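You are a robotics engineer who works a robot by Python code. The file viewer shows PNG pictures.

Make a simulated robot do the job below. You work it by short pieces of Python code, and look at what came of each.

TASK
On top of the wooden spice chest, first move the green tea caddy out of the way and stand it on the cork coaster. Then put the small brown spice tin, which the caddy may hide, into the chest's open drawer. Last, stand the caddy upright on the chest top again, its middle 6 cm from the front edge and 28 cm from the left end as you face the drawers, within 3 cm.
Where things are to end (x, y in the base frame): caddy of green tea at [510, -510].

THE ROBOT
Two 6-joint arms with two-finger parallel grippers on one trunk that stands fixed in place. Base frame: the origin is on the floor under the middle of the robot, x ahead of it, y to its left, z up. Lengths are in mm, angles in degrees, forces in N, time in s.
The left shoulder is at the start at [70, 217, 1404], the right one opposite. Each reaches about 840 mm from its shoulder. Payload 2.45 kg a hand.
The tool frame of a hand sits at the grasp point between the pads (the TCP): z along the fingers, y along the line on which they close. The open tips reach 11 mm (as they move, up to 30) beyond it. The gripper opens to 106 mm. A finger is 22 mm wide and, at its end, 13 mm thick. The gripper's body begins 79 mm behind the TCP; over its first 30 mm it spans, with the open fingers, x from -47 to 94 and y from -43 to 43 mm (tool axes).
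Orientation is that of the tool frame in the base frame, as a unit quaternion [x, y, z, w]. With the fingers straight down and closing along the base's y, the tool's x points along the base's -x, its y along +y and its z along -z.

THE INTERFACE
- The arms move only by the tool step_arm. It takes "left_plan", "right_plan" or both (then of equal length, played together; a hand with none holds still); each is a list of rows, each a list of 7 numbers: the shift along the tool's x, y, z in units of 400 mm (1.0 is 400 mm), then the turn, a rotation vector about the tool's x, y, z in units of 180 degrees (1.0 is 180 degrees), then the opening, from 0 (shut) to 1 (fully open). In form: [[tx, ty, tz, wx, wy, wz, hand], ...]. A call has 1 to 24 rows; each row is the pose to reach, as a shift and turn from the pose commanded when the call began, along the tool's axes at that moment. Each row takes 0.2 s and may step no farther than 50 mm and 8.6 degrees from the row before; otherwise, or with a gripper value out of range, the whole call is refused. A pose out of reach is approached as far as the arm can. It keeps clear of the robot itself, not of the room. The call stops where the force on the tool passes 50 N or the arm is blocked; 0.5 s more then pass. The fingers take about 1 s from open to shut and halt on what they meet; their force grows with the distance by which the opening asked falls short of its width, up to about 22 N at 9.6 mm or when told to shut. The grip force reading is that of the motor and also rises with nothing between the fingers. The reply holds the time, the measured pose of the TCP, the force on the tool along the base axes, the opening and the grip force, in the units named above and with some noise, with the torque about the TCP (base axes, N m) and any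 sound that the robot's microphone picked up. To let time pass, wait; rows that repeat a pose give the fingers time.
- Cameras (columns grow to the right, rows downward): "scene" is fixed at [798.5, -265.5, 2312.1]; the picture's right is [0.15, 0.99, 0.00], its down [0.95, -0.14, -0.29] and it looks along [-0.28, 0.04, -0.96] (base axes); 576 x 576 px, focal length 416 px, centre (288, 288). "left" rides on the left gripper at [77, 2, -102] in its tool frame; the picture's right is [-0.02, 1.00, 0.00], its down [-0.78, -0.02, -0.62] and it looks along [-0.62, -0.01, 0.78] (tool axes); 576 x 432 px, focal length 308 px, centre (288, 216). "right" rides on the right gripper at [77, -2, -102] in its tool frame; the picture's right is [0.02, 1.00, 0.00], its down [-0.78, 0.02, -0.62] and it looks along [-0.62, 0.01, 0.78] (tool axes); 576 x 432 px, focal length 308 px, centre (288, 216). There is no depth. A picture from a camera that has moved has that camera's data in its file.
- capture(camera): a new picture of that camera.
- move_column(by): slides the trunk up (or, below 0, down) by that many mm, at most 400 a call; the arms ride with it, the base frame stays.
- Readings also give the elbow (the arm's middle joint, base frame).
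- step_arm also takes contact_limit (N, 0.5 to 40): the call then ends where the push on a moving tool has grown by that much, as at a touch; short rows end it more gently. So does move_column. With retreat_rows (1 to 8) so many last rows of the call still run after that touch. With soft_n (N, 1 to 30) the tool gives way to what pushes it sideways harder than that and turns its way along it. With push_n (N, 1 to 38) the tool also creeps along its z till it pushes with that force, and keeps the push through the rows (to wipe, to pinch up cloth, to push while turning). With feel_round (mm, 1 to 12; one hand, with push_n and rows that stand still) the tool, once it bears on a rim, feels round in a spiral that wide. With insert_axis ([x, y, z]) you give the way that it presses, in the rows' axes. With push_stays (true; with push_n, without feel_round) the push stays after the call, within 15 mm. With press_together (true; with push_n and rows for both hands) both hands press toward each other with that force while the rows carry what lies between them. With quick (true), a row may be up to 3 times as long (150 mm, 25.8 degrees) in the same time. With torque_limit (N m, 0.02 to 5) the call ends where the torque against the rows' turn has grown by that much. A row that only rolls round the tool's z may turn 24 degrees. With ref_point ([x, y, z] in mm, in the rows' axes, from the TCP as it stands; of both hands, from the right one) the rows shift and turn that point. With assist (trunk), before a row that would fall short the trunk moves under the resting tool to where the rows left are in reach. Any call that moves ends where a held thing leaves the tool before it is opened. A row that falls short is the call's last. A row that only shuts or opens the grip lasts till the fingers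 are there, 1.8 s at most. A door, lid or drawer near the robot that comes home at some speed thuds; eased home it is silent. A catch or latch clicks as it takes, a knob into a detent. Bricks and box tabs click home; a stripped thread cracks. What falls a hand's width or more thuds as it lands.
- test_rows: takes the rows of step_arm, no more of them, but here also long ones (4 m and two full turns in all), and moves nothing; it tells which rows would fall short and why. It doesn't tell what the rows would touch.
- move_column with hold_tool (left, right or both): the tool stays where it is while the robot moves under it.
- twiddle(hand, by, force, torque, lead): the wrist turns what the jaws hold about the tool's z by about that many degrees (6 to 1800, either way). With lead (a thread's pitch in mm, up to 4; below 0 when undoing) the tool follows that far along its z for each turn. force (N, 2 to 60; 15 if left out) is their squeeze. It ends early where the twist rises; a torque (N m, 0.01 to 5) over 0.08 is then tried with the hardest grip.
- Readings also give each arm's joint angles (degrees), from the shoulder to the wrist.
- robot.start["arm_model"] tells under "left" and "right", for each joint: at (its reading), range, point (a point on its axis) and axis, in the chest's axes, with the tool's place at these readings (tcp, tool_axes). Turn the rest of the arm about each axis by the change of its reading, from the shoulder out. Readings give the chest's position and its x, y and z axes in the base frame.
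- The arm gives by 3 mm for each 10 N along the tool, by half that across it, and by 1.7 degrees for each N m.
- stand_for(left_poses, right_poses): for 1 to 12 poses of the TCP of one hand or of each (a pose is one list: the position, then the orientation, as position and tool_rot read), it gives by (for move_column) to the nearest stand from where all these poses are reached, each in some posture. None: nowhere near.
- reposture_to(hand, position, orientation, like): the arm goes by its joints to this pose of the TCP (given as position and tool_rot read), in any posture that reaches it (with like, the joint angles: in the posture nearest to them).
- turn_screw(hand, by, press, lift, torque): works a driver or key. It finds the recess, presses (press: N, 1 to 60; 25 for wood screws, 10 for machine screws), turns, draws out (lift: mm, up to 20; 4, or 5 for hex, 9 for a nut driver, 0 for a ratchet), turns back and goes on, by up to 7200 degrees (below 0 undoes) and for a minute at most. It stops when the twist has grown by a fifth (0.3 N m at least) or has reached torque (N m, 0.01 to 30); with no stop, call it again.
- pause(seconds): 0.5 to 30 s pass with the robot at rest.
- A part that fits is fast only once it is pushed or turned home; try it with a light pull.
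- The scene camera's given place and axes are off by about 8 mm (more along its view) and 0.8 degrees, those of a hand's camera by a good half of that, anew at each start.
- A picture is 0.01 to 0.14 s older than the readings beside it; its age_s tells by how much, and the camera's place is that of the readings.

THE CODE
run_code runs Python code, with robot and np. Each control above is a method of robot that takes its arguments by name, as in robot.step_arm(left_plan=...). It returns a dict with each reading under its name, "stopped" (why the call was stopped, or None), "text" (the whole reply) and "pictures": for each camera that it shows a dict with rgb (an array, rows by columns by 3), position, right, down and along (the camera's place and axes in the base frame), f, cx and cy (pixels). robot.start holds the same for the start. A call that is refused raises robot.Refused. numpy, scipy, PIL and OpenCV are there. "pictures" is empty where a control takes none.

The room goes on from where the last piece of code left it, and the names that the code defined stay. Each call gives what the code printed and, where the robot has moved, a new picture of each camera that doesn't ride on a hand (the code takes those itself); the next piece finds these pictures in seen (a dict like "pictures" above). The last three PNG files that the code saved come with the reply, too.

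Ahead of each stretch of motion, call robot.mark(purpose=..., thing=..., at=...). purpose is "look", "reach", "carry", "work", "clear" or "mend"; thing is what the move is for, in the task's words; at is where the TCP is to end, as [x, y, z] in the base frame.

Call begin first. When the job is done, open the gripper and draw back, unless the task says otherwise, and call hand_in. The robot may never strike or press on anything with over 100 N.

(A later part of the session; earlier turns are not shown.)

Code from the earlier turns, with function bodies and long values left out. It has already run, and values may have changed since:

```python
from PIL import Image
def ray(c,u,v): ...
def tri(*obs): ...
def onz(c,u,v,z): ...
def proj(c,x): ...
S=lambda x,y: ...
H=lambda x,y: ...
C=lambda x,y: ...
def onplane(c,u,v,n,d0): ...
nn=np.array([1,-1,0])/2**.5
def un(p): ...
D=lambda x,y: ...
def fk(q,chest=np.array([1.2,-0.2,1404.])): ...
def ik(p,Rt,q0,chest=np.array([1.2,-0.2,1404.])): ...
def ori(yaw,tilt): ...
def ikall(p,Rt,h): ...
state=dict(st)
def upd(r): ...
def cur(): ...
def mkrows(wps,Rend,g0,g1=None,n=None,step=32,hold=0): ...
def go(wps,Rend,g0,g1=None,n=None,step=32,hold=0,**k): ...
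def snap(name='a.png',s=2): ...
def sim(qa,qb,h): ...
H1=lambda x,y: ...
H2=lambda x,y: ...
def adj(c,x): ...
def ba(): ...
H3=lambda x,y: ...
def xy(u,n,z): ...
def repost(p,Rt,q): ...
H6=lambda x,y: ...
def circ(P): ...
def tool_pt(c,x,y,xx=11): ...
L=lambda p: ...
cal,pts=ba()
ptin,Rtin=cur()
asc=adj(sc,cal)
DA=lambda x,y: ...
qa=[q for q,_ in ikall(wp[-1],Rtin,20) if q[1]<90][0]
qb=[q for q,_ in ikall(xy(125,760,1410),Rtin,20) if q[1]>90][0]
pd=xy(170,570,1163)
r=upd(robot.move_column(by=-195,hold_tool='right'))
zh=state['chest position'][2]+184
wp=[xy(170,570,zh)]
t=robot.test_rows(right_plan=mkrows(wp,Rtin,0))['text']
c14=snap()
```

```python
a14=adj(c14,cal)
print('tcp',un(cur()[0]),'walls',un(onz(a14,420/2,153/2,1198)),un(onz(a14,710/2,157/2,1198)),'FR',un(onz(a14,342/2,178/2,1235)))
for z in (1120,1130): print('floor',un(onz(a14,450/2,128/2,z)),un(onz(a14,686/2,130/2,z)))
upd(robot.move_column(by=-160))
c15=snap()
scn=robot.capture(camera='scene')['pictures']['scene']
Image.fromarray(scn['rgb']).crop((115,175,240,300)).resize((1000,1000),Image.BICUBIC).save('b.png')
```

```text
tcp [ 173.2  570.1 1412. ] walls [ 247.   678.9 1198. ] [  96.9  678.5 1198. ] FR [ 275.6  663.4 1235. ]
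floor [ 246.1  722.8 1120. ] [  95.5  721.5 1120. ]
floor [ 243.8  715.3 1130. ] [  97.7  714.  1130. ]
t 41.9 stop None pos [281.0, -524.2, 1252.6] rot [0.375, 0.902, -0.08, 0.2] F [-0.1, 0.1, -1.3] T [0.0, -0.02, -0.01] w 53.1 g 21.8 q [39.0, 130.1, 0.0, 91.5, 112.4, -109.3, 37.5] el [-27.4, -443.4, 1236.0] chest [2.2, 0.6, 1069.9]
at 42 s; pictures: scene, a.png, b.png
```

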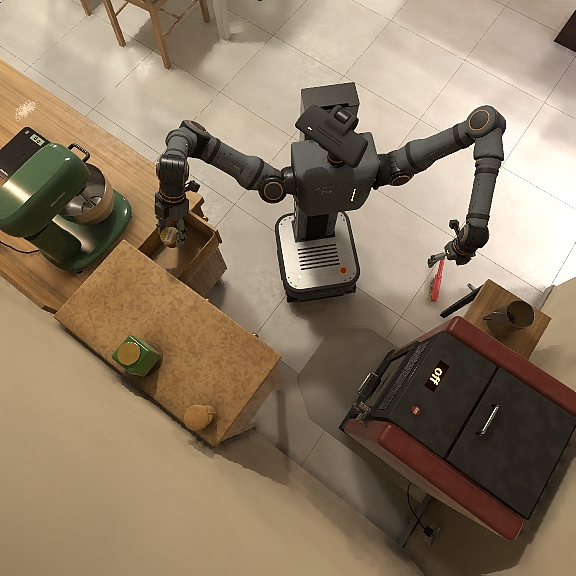

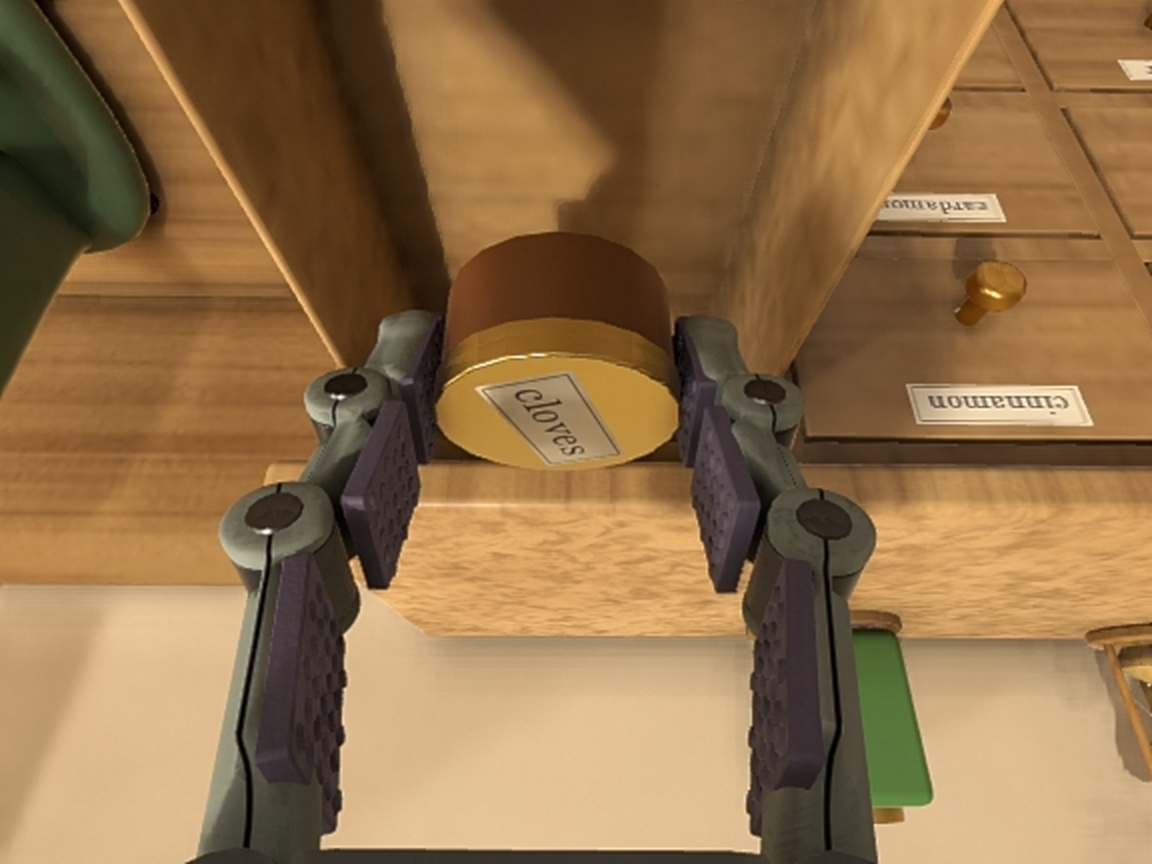

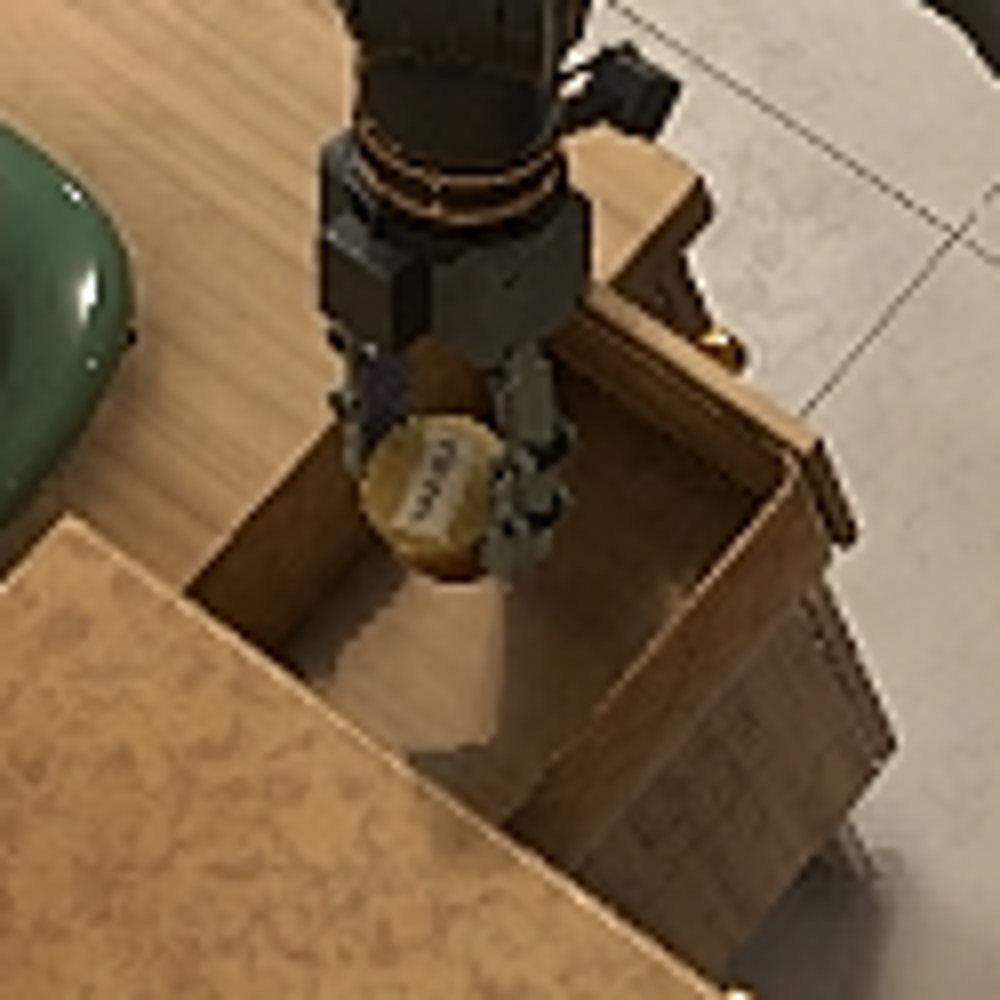

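```python
a15=adj(c15,cal)
for z in (1120,1130,1140): print('floor',z,un(onz(a15,312/2,0,z)),un(onz(a15,826/2,0,z)))
print('rim',un(onz(a15,133/2,0,1198)),un(onz(a15,990/2,0,1198)))
r=upd(robot.move_column(by=-72))
if r['stopped'] is None and abs(r['right_contact_force'][2])<3:
    p,_=cur()
    go([p+[0,0,-24]],None,0,n=9,contact_limit=3)
c16=snap()
scn=robot.capture(camera='scene')['pictures']['scene']
Image.fromarray(scn['rgb']).crop((115,175,240,300)).resize((1000,1000),Image.BICUBIC).save('b.png')
```

```text
floor 1120 [ 245.4  561.9 1120. ] [  97.9  559.4 1120. ]
floor 1130 [ 241.5  556.6 1130. ] [ 101.8  554.1 1130. ]
floor 1140 [ 237.7  551.2 1140. ] [ 105.6  548.9 1140. ]
rim [ 245.4  520.3 1198. ] [ 100.3  517.8 1198. ]
t 43.4 stop None pos [280.5, -524.8, 1180.4] rot [0.375, 0.902, -0.08, 0.2] F [-0.7, -0.2, 0.0] T [0.02, 0.01, -0.02] w 53.1 g 21.9 q [39.2, 130.1, 0.0, 91.7, 112.4, -109.3, 37.7] el [-25.1, -443.7, 1164.4] chest [2.2, 0.0, 997.2]
t 45.7 stop None pos [280.8, -524.8, 1156.9] rot [0.376, 0.901, -0.08, 0.2] F [0.7, 0.3, -0.4] T [-0.01, -0.02, 0.01] w 53.1 g 21.9 q [44.3, 122.4, 0.0, 96.8, 106.5, -113.1, 41.5] el [-22.2, -468.1, 1132.8] chest [2.3, -0.2, 997.2]
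at 46 s; pictures: scene, a.png, b.png
```

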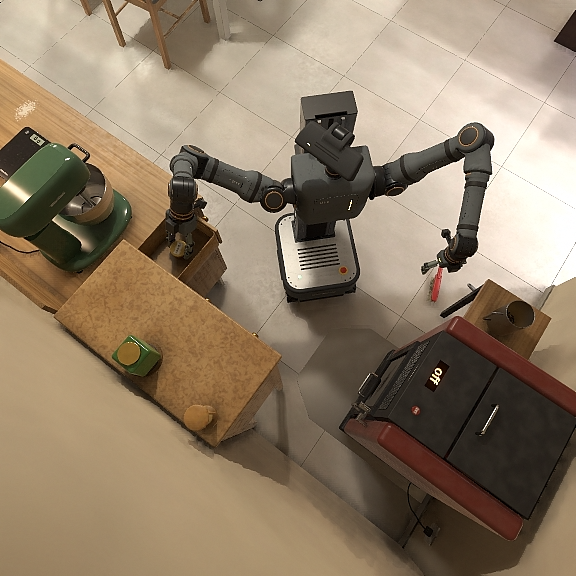

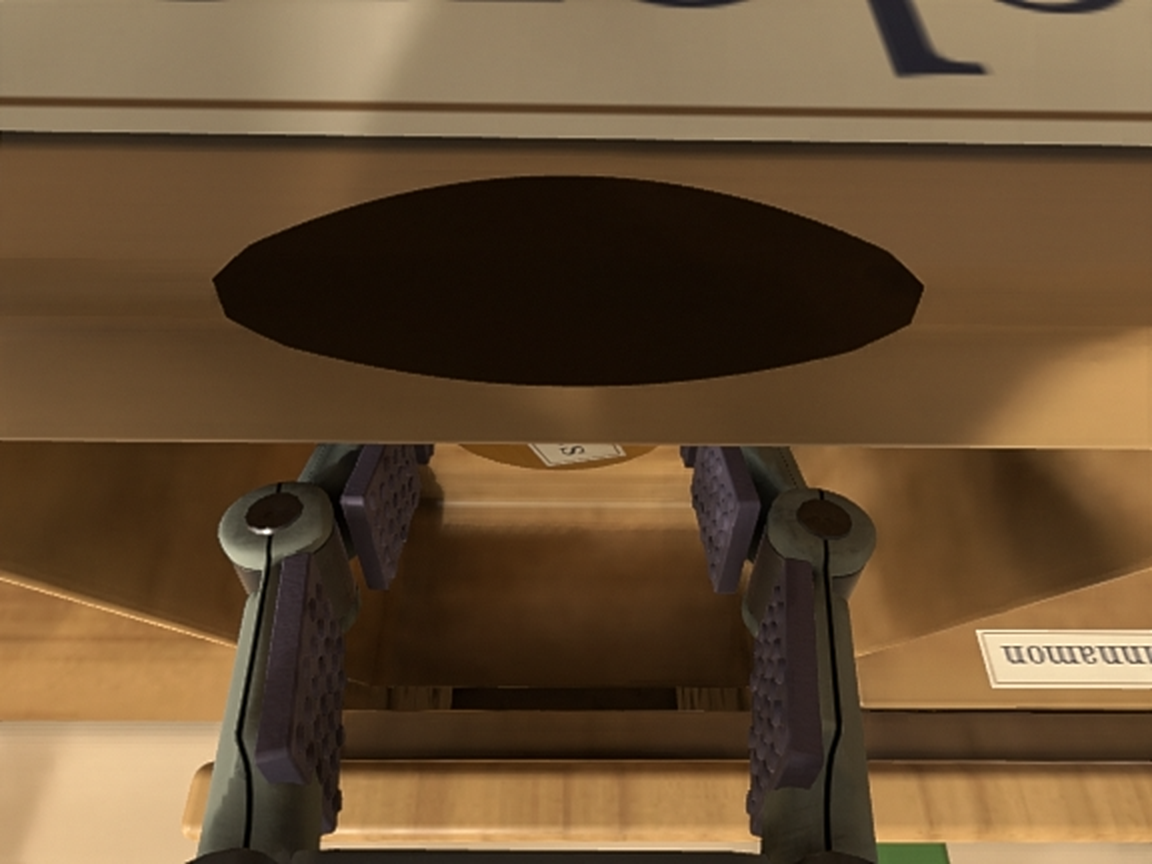

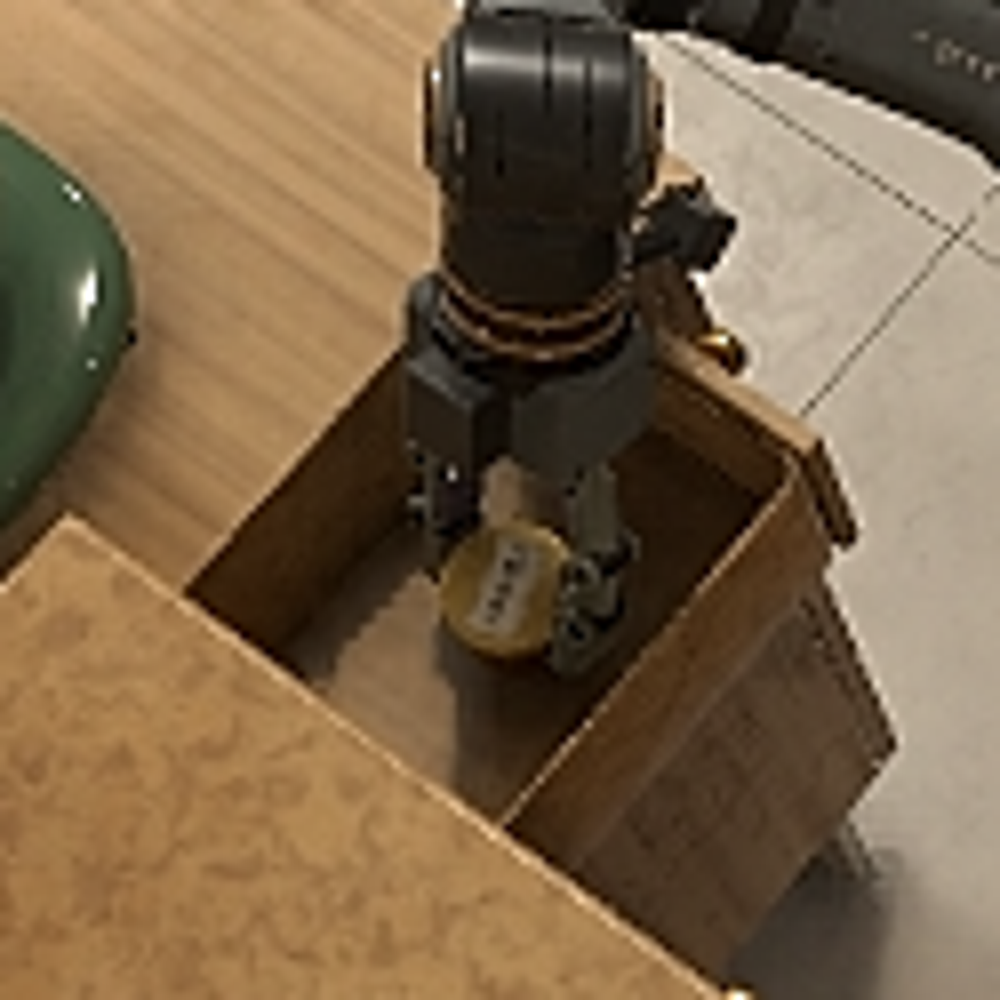

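```python
a16=adj(c16,cal)
print('cam',un(a16['position']))
x,e=tri((a14,568/2,128/2),(a16,563/2,501/2));print('floor back edge',un(x),e)
for n_ in (476,480): print('front outer top',un(onplane(a16,288,325/2,nn,n_)))
for n_ in (486,490): print('front inner top',un(onplane(a16,288,444/2,nn,n_)),'line of body',un(onplane(a16,288,850/2,nn,n_)))
```

```text
cam [ 171.4  459.7 1211.8]
floor back edge [ 172.1  727.2 1112.3] [1.2, 1.2]
front outer top [ 171.2  476.  1199.6]
front outer top [ 171.1  480.  1196.7]
front inner top [ 171.   486.  1199.1] line of body [ 171.   486.  1215.2]
front inner top [ 171.   490.  1197.2] line of body [ 170.9  490.  1215.7]
at 46 s; pictures: none, as the robot has not moved
```

```python
robot.mark(purpose='carry',thing='small brown spice tin',at=[280.8,-524.8,1151])
r=upd(robot.move_column(by=-10,contact_limit=2.5))
c17=snap()
```

```text
t 47.1 stop the force on the tool changed by as much as was asked; the commanded pose is now the measured one pos [280.3, -524.0, 1148.4] rot [0.376, 0.901, -0.08, 0.2] F [-0.3, -0.6, 0.4] T [-0.02, -0.07, -0.04] w 53.1 g 21.4 q [44.4, 122.4, 0.0, 96.9, 106.5, -113.1, 41.5] el [-18.5, -467.1, 1124.9] chest [1.4, 0.6, 989.7]
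at 47 s; pictures: scene, a.png
```

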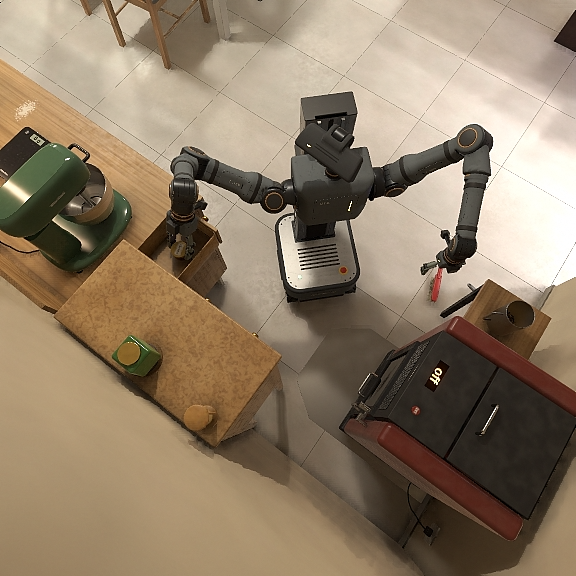

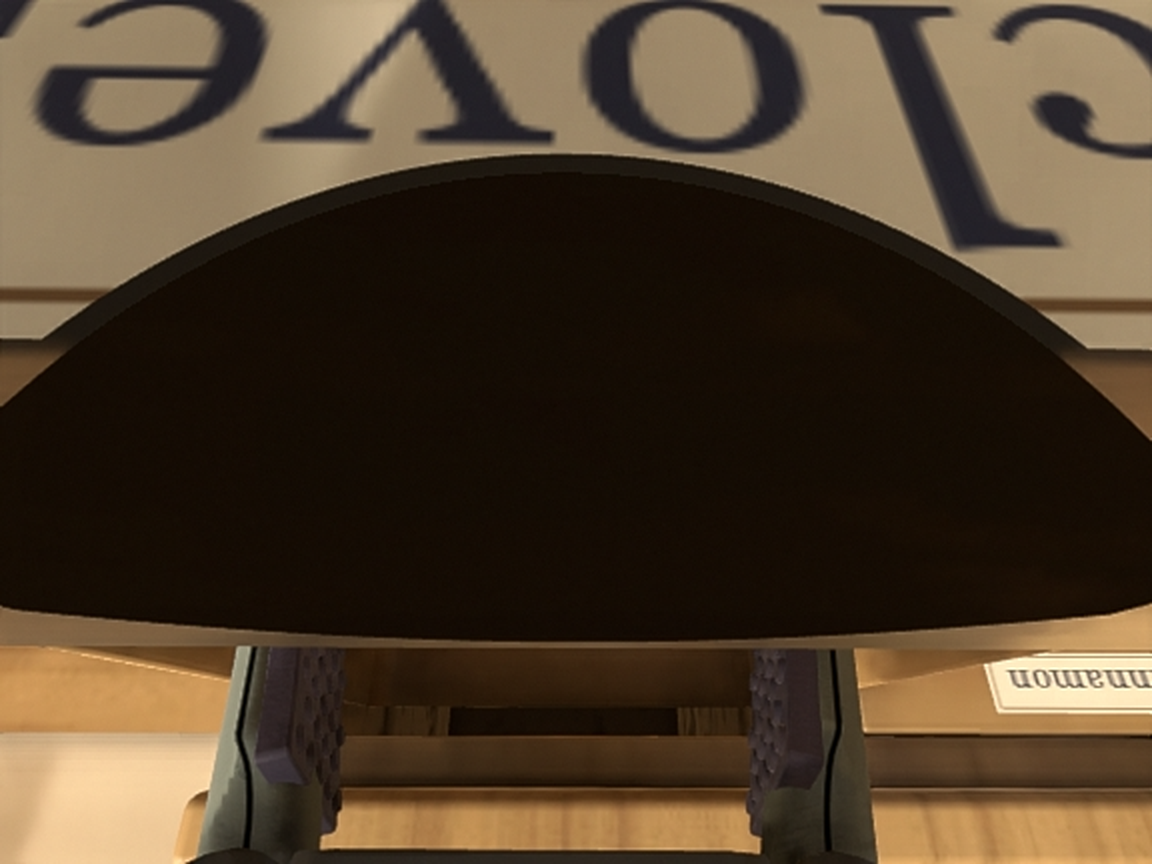

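```python
for nm,p in [('grasp',xy(3,877,1311)),('lift',xy(3,865,1332)),('pre',xy(3,810,1365)),('goal',[510,-510,1305])]:
    print(nm,[q for q,_ in ikall(p,ori(-45,34),-95) if q[1]>90])
robot.mark(purpose='clear',thing='small brown spice tin',at=[280.5,-524.5,1468])
upd(robot.step_arm(right_plan=[[0,0,0,0,0,0,0.66]]))
assert state['right_width']>64
r=upd(robot.move_column(by=320))
c18=snap()
scn=robot.capture(camera='scene')['pictures']['scene']
Image.fromarray(scn['rgb']).crop((30,170,310,460)).resize((1120,1160),Image.BICUBIC).save('b.png')
```

```text
grasp [array([-39.1, 143.5,   0. ,  47.3, 138.4, -56.5,  25.7])]
lift [array([-35.1, 143.9,   0. ,  49.8, 136.5, -58.3,  26.9])]
pre [array([-19.5, 142.9,   0. ,  66.8, 126. , -60.9,  36.4])]
goal [array([ -1.1, 131.1,   0. ,  99.1, 101.2, -63.7,  60.6])]
t 47.8 stop None pos [280.3, -524.1, 1148.5] rot [0.375, 0.902, -0.08, 0.2] F [0.2, 0.4, -0.1] T [-0.01, -0.02, 0.03] w 69.3 g 0.0 q [44.3, 122.4, 0.0, 96.8, 106.5, -113.1, 41.5] el [-18.5, -467.1, 1124.9] chest [1.4, 0.7, 989.8]
t 52.3 stop None pos [282.4, -523.3, 1469.8] rot [0.376, 0.901, -0.08, 0.2] F [-0.3, -0.3, -0.3] T [0.03, -0.01, 0.0] w 69.3 g 0.0 q [44.7, 122.1, 0.0, 97.1, 106.3, -113.3, 41.7] el [-20.4, -468.0, 1440.8] chest [2.0, -1.7, 1309.5]
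at 52 s; pictures: scene, a.png, b.png
```

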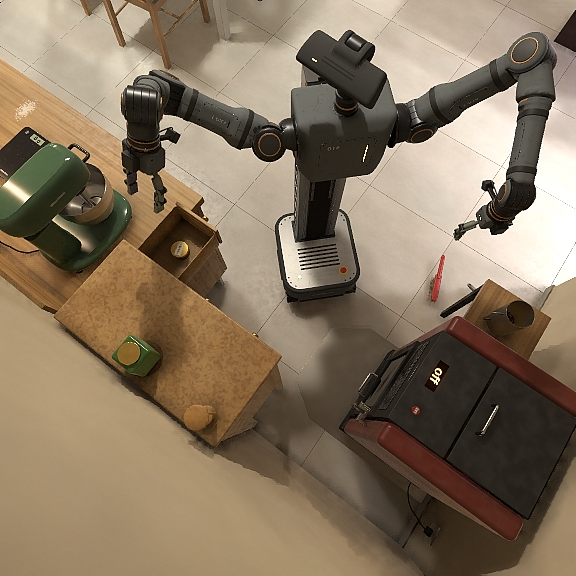

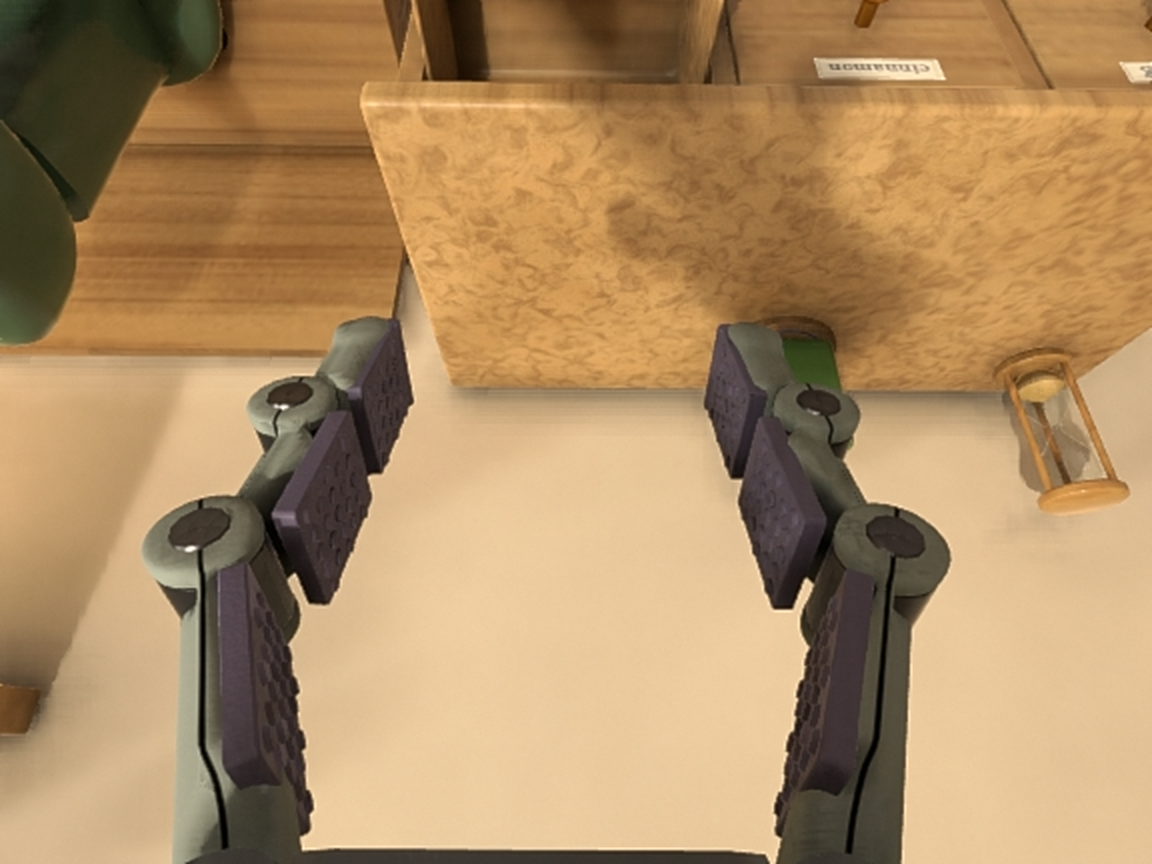

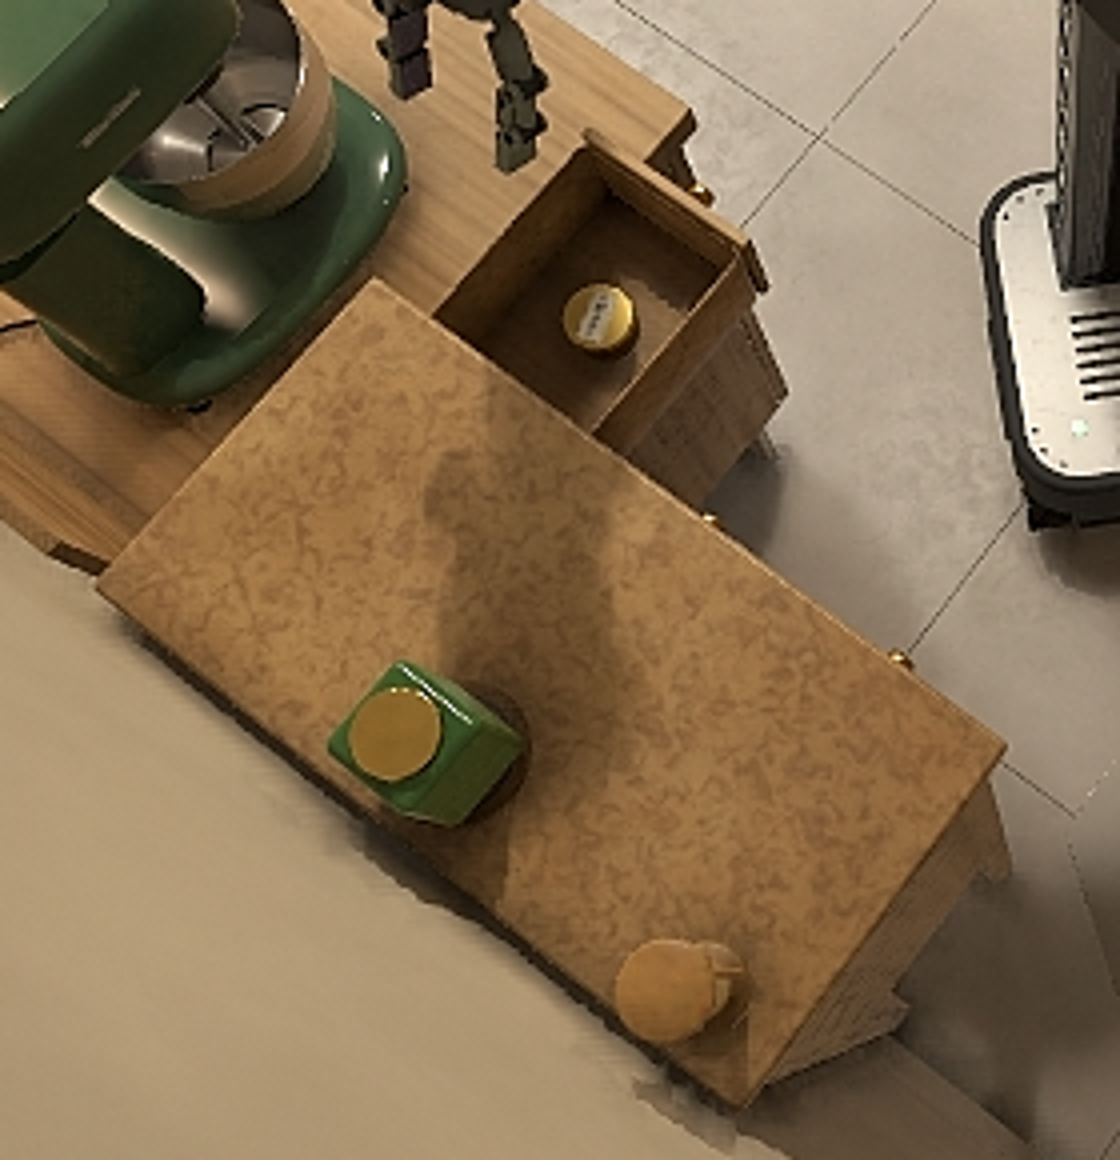

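```python
R34=ori(-45,34)
wp=[xy(65,715,1432),xy(3,815,1355)]
t=robot.test_rows(right_plan=mkrows(wp,R34,0.66,1.0,n=12))['text'];print(t,ikall(wp[0],ori(-45,30),-95))
assert t.startswith('every')
robot.mark(purpose='reach',thing='green tea caddy',at=L(xy(3,874,1310)))
go(wp,R34,0.66,1.0,n=12)
c19=snap()
```

```text
every row is in reach [(array([  5.4, 137.2,   0. ,  80.5, 117.7, -78.7,  38.2]), array([ 241.6,  350.6, 1529.8]))]
t 55.1 stop None pos [572.0, -578.8, 1353.5] rot [0.366, 0.884, -0.113, 0.267] F [0.4, 0.8, 0.4] T [0.0, 0.01, -0.01] w 105.4 g 0.1 q [-18.9, 141.7, 0.0, 68.2, 124.3, -60.4, 37.2] el [171.9, -401.0, 1520.3] chest [3.1, 0.1, 1310.3]
at 55 s; pictures: scene, a.png
```

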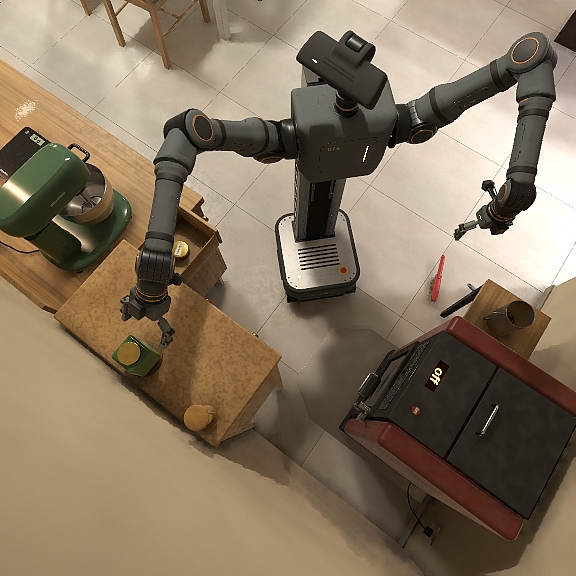

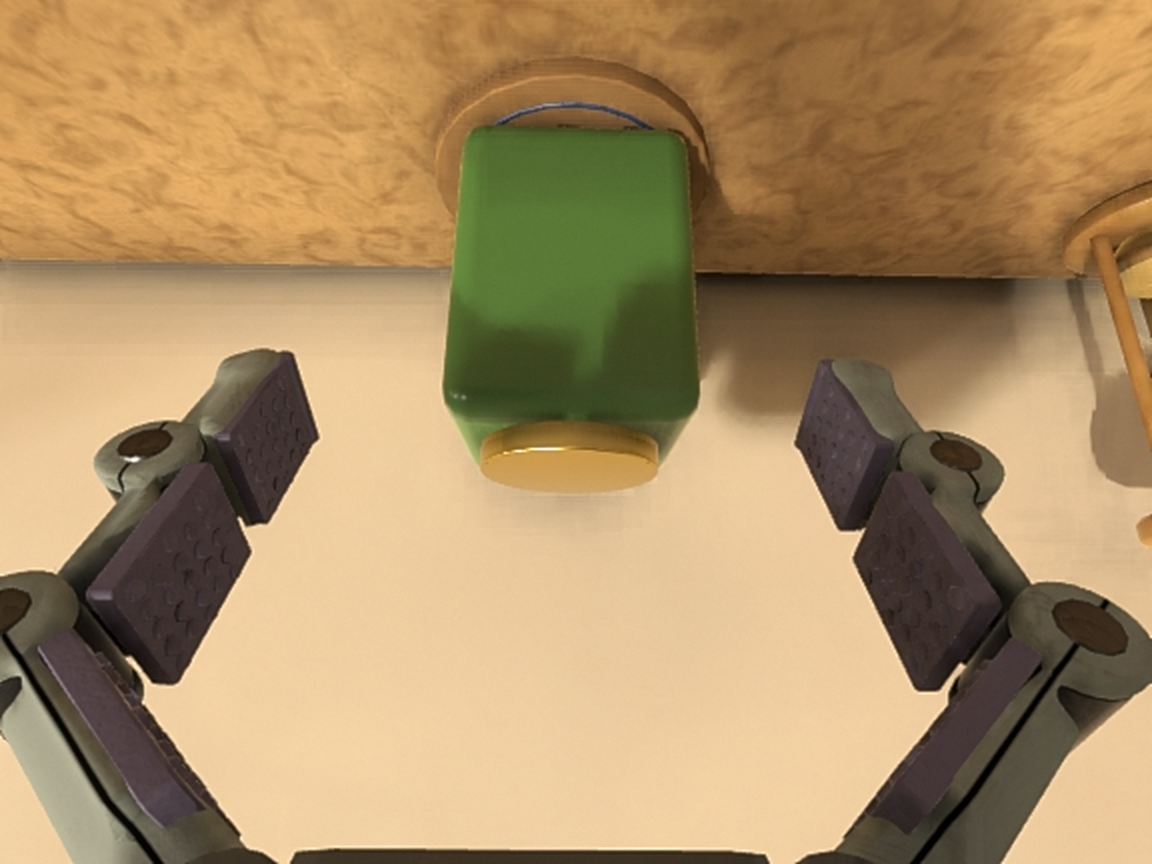

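```python
r=go([xy(3,875,1311)],R34,1.0,n=6)
c20=snap('b.png',1)
assert r['stopped'] is None and np.linalg.norm(cur()[0]-xy(3,875,1311))<5
g=c20['rgb'].astype(int);m=(g[...,1]>g[...,0]+12)&(g[...,1]>g[...,2]+15);xs=np.where(m[150])[0];print(xs.min(),xs.max())
assert abs((xs.min()+xs.max())/2-281)<20 and xs.max()-xs.min()>170
upd(robot.step_arm(right_plan=[[0,0,0,0,0,0,0.0]]))
c21=snap()
pg2,Rg2=cur()
```

```text
t 57.0 stop None pos [617.4, -620.7, 1312.2] rot [0.365, 0.884, -0.111, 0.268] F [0.1, -0.4, 0.8] T [-0.03, 0.02, 0.03] w 105.4 g 0.1 q [-36.9, 143.0, 0.0, 49.7, 136.7, -56.4, 26.8] el [236.2, -395.7, 1484.0] chest [2.9, 0.1, 1310.3]
177 377
t 58.2 stop None pos [617.2, -621.0, 1312.6] rot [0.366, 0.883, -0.11, 0.272] F [-0.2, -0.9, 0.9] T [-0.02, 0.0, -0.01] w 70.1 g 21.6 q [-36.4, 142.8, 0.0, 50.2, 136.3, -56.0, 27.2] el [237.8, -395.9, 1484.5] chest [2.9, -0.1, 1310.4]
at 58 s; pictures: scene, b.png, a.png
```

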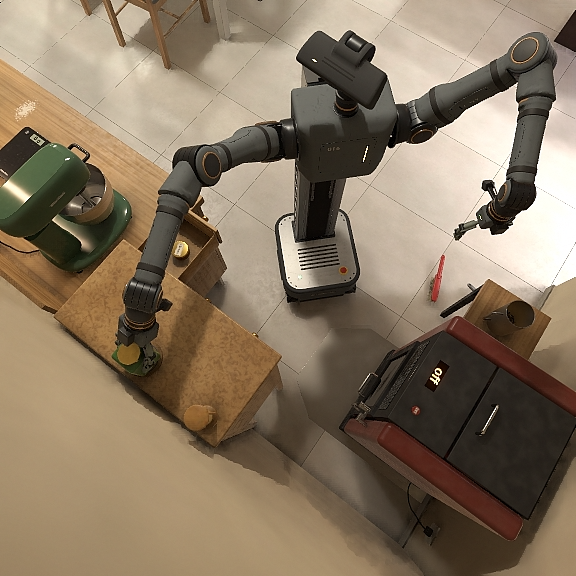

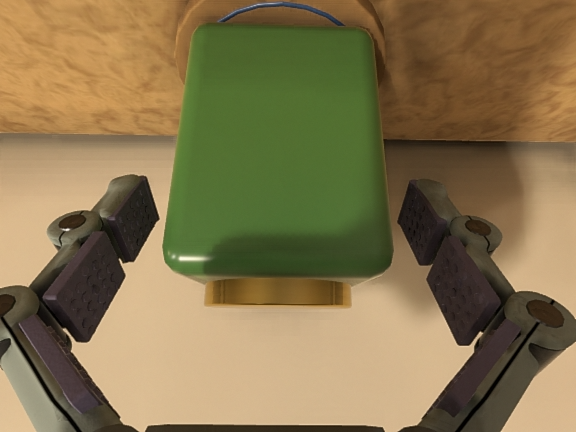

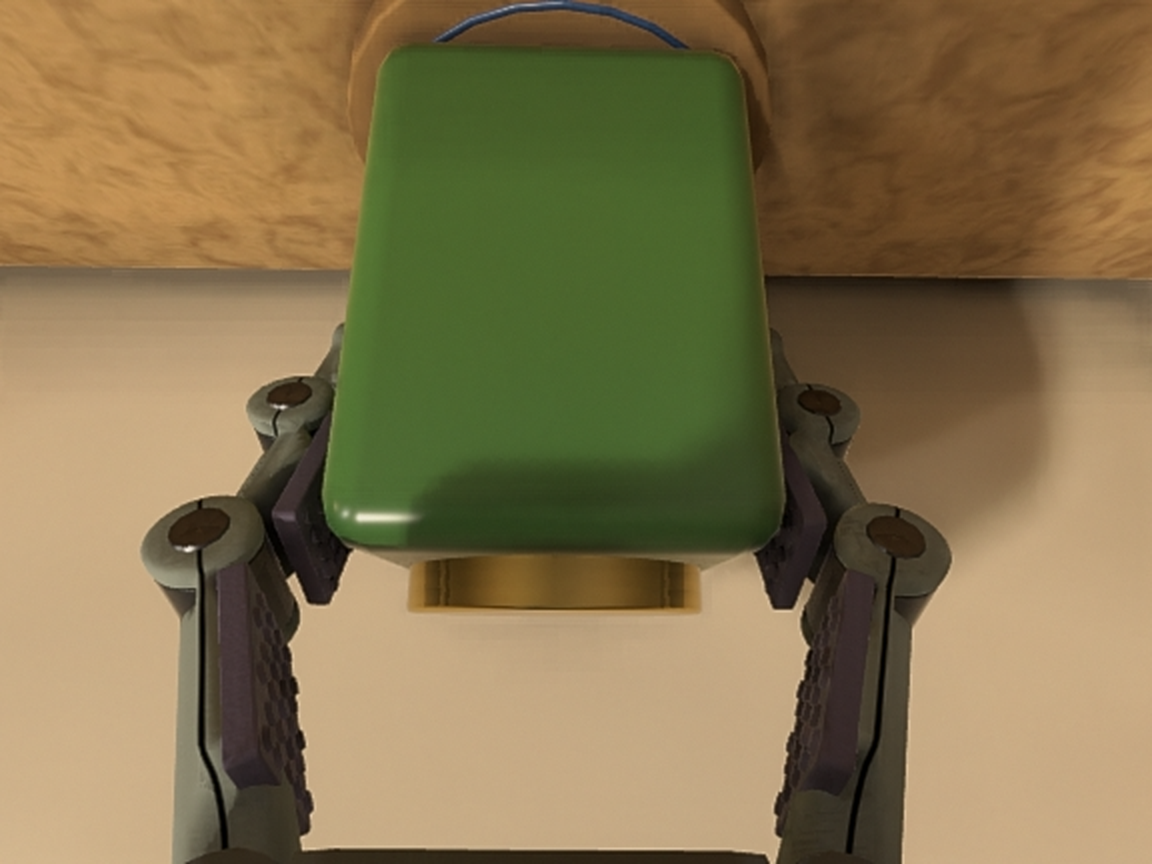

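```python
wp=[xy(2.7,870,1330),xy(2,800,1338),xy(0.5,730,1329),xy(0.5,717.5,1315)]
t=robot.test_rows(right_plan=mkrows(wp,Rg2,0,n=11))['text'];print(t)
assert t.startswith('every')
robot.mark(purpose='carry',thing='green tea caddy',at=L(xy(0.5,717.5,1306)))
r=go(wp,Rg2,0,n=11)
assert r['stopped'] is None
go([xy(0.5,717.5,1301.5)],Rg2,0,n=6,contact_limit=3)
c22=snap()
```

```text
every row is in reach
t 61.0 stop None pos [507.4, -506.7, 1313.6] rot [0.367, 0.883, -0.111, 0.271] F [-0.9, -0.5, -1.4] T [0.01, 0.0, -0.01] w 70.1 g 22.0 q [1.4, 130.9, 0.0, 100.0, 101.5, -65.4, 60.5] el [96.4, -443.3, 1506.3] chest [2.6, -0.0, 1310.3]
t 62.8 stop stopped in row 6 (right hand): the force on the tool changed by as much as was asked; the commanded pose now lies on the row's line, as far along as the tool got pos [507.1, -507.7, 1305.0] rot [0.366, 0.884, -0.11, 0.27] F [-0.2, 0.0, -0.8] T [-0.04, 0.02, 0.01] w 70.1 g 22.1 q [1.5, 129.3, 0.0, 100.9, 99.6, -65.5, 61.5] el [96.5, -449.7, 1500.7] chest [3.2, -1.8, 1309.8]
at 63 s; pictures: scene, a.png
```

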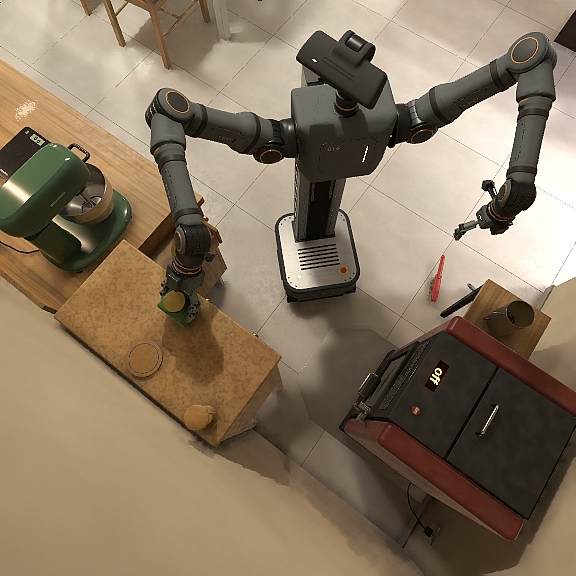

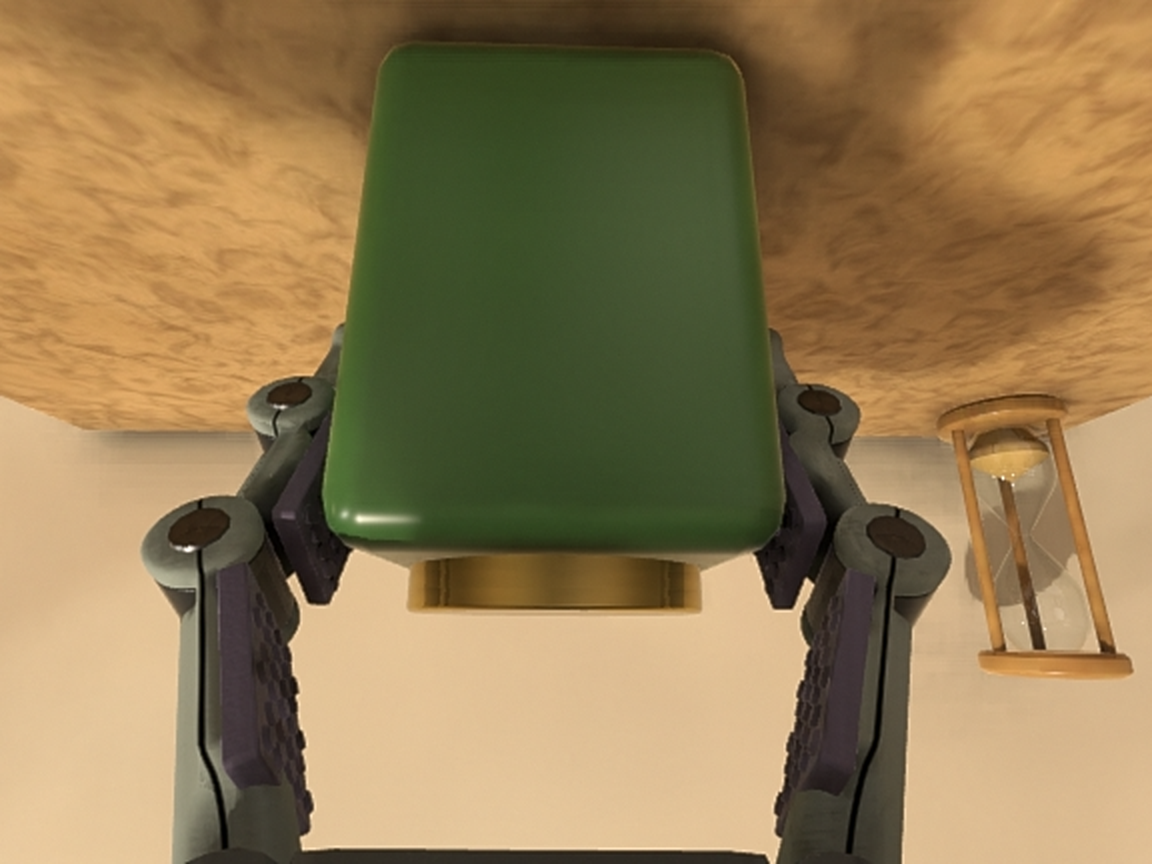

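```python
wp=[xy(1,668,1365),xy(28,625,1425)]
t=robot.test_rows(right_plan=mkrows(wp,Rg2,1,n=8))['text'];print(t)
assert t.startswith('every')
robot.mark(purpose='clear',thing='green tea caddy',at=L(wp[-1]))
upd(robot.step_arm(right_plan=[[0,0,0,0,0,0,1.0]]))
go(wp,Rg2,1,n=8)
c23=snap()
scn=robot.capture(camera='scene')['pictures']['scene']
Image.fromarray(scn['rgb']).crop((30,170,310,460)).resize((1120,1160),Image.BICUBIC).save('b.png')
print('lid expected in scene crop',(proj(asc,[510,-510,1341])-[30,170])*4,'hand',proj(adj(c23,cal),[510,-510,1341])*2)
```

```text
every row is in reach
t 63.8 stop None pos [507.1, -507.7, 1305.7] rot [0.362, 0.885, -0.109, 0.271] F [0.4, -0.2, -0.3] T [-0.01, -0.02, 0.03] w 105.7 g 0.1 q [1.5, 129.2, 0.0, 100.8, 99.8, -65.4, 60.8] el [96.5, -449.7, 1500.7] chest [3.0, -1.5, 1309.8]
t 66.0 stop None pos [422.0, -460.5, 1425.1] rot [0.368, 0.882, -0.11, 0.274] F [0.1, -0.3, 0.7] T [-0.01, 0.03, -0.05] w 105.7 g 0.0 q [20.7, 139.2, 0.0, 105.1, 113.9, -78.6, 55.7] el [19.2, -410.3, 1532.3] chest [1.9, -1.2, 1310.1]
lid expected in scene crop [577.82943158 531.28107945] hand [631.70025182 301.95496443]
at 66 s; pictures: scene, a.png, b.png
```

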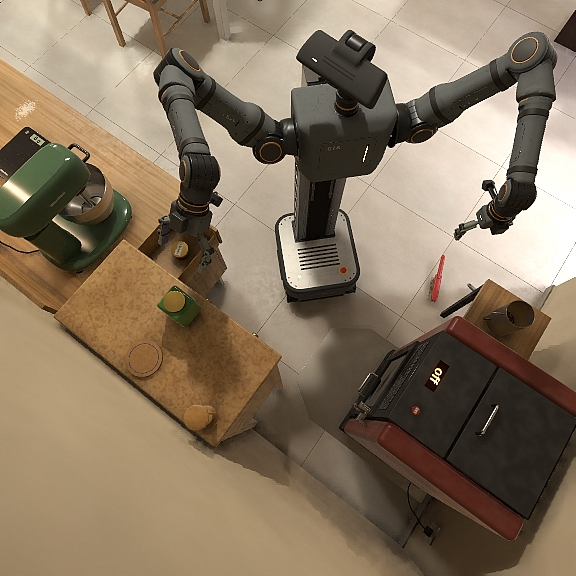

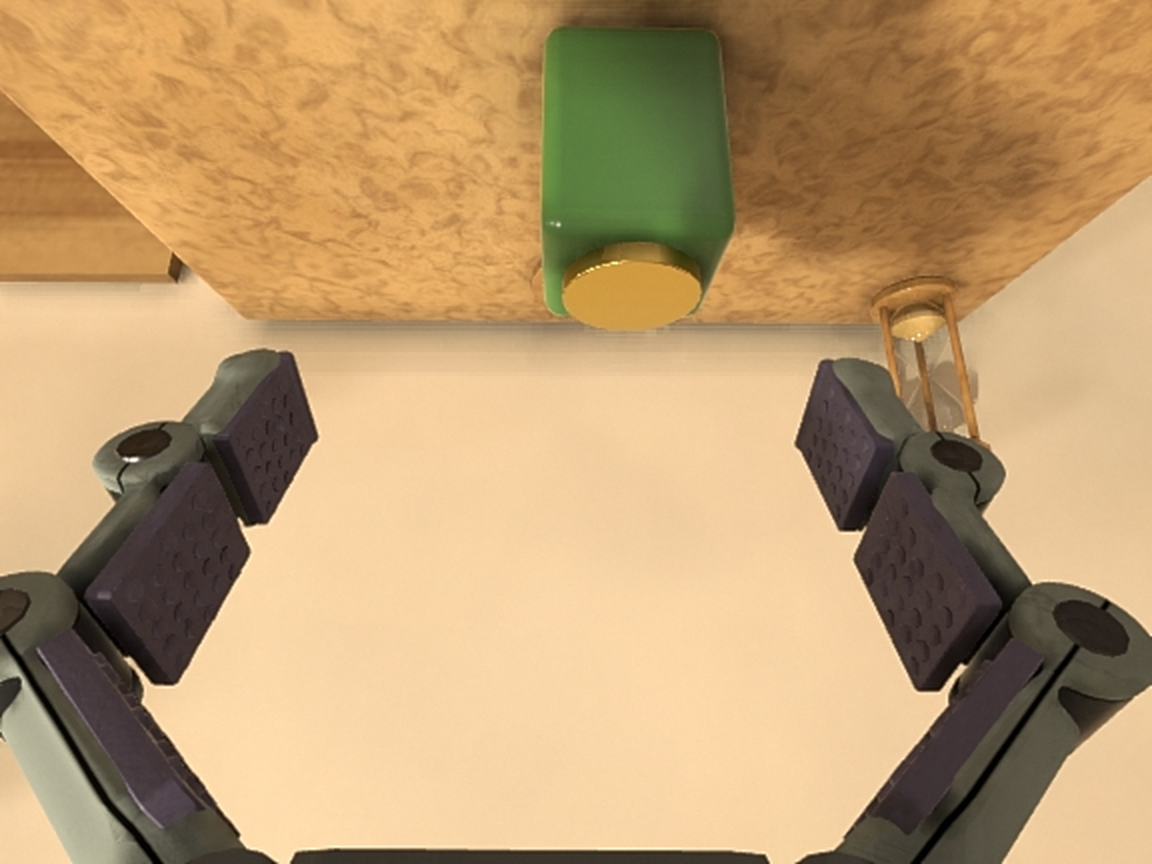

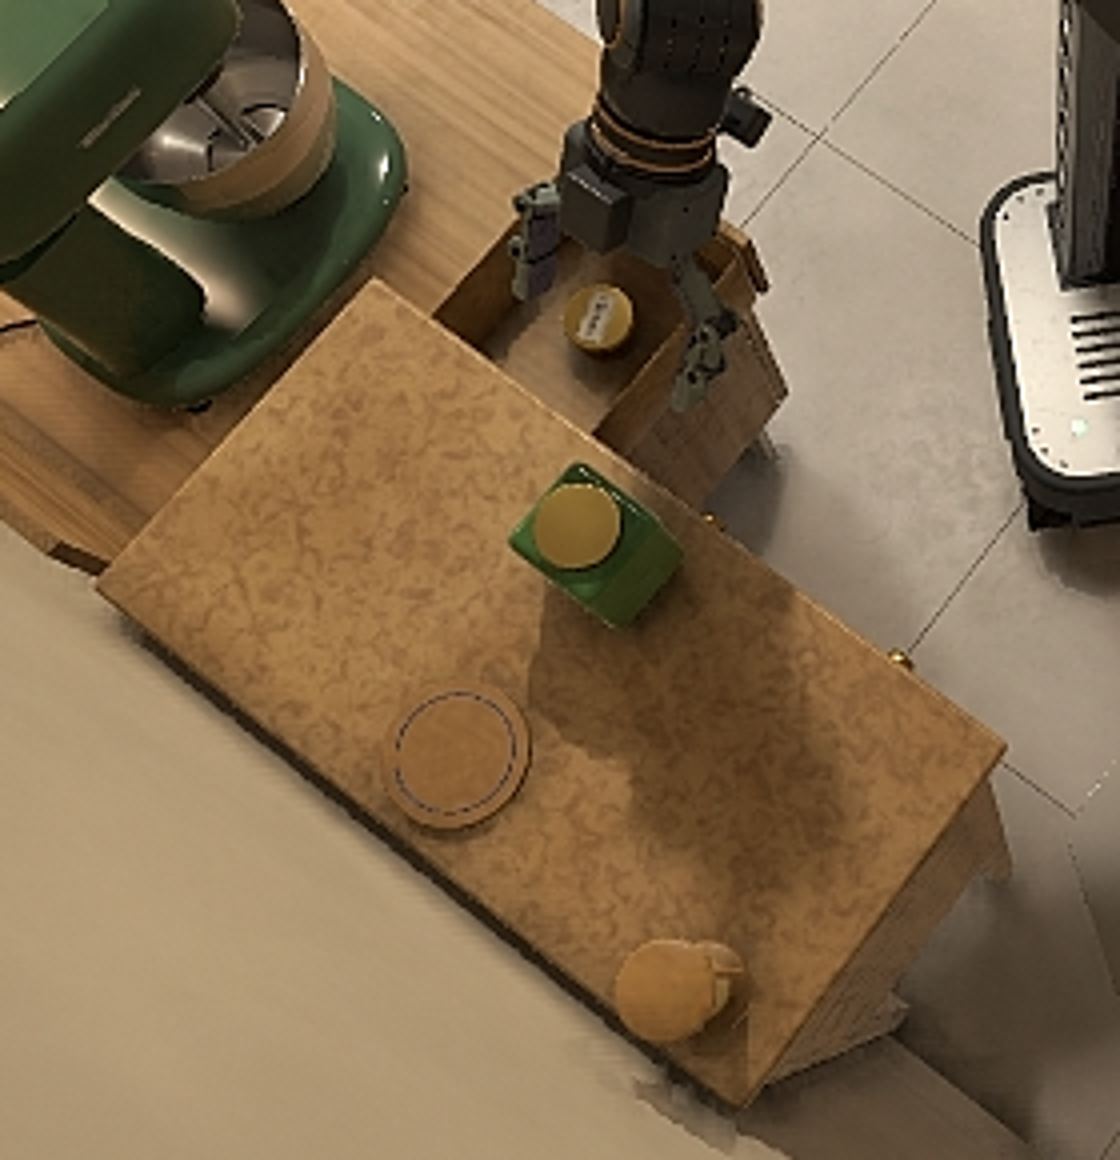

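Request:
hand_in()

```text
Handed in.
```

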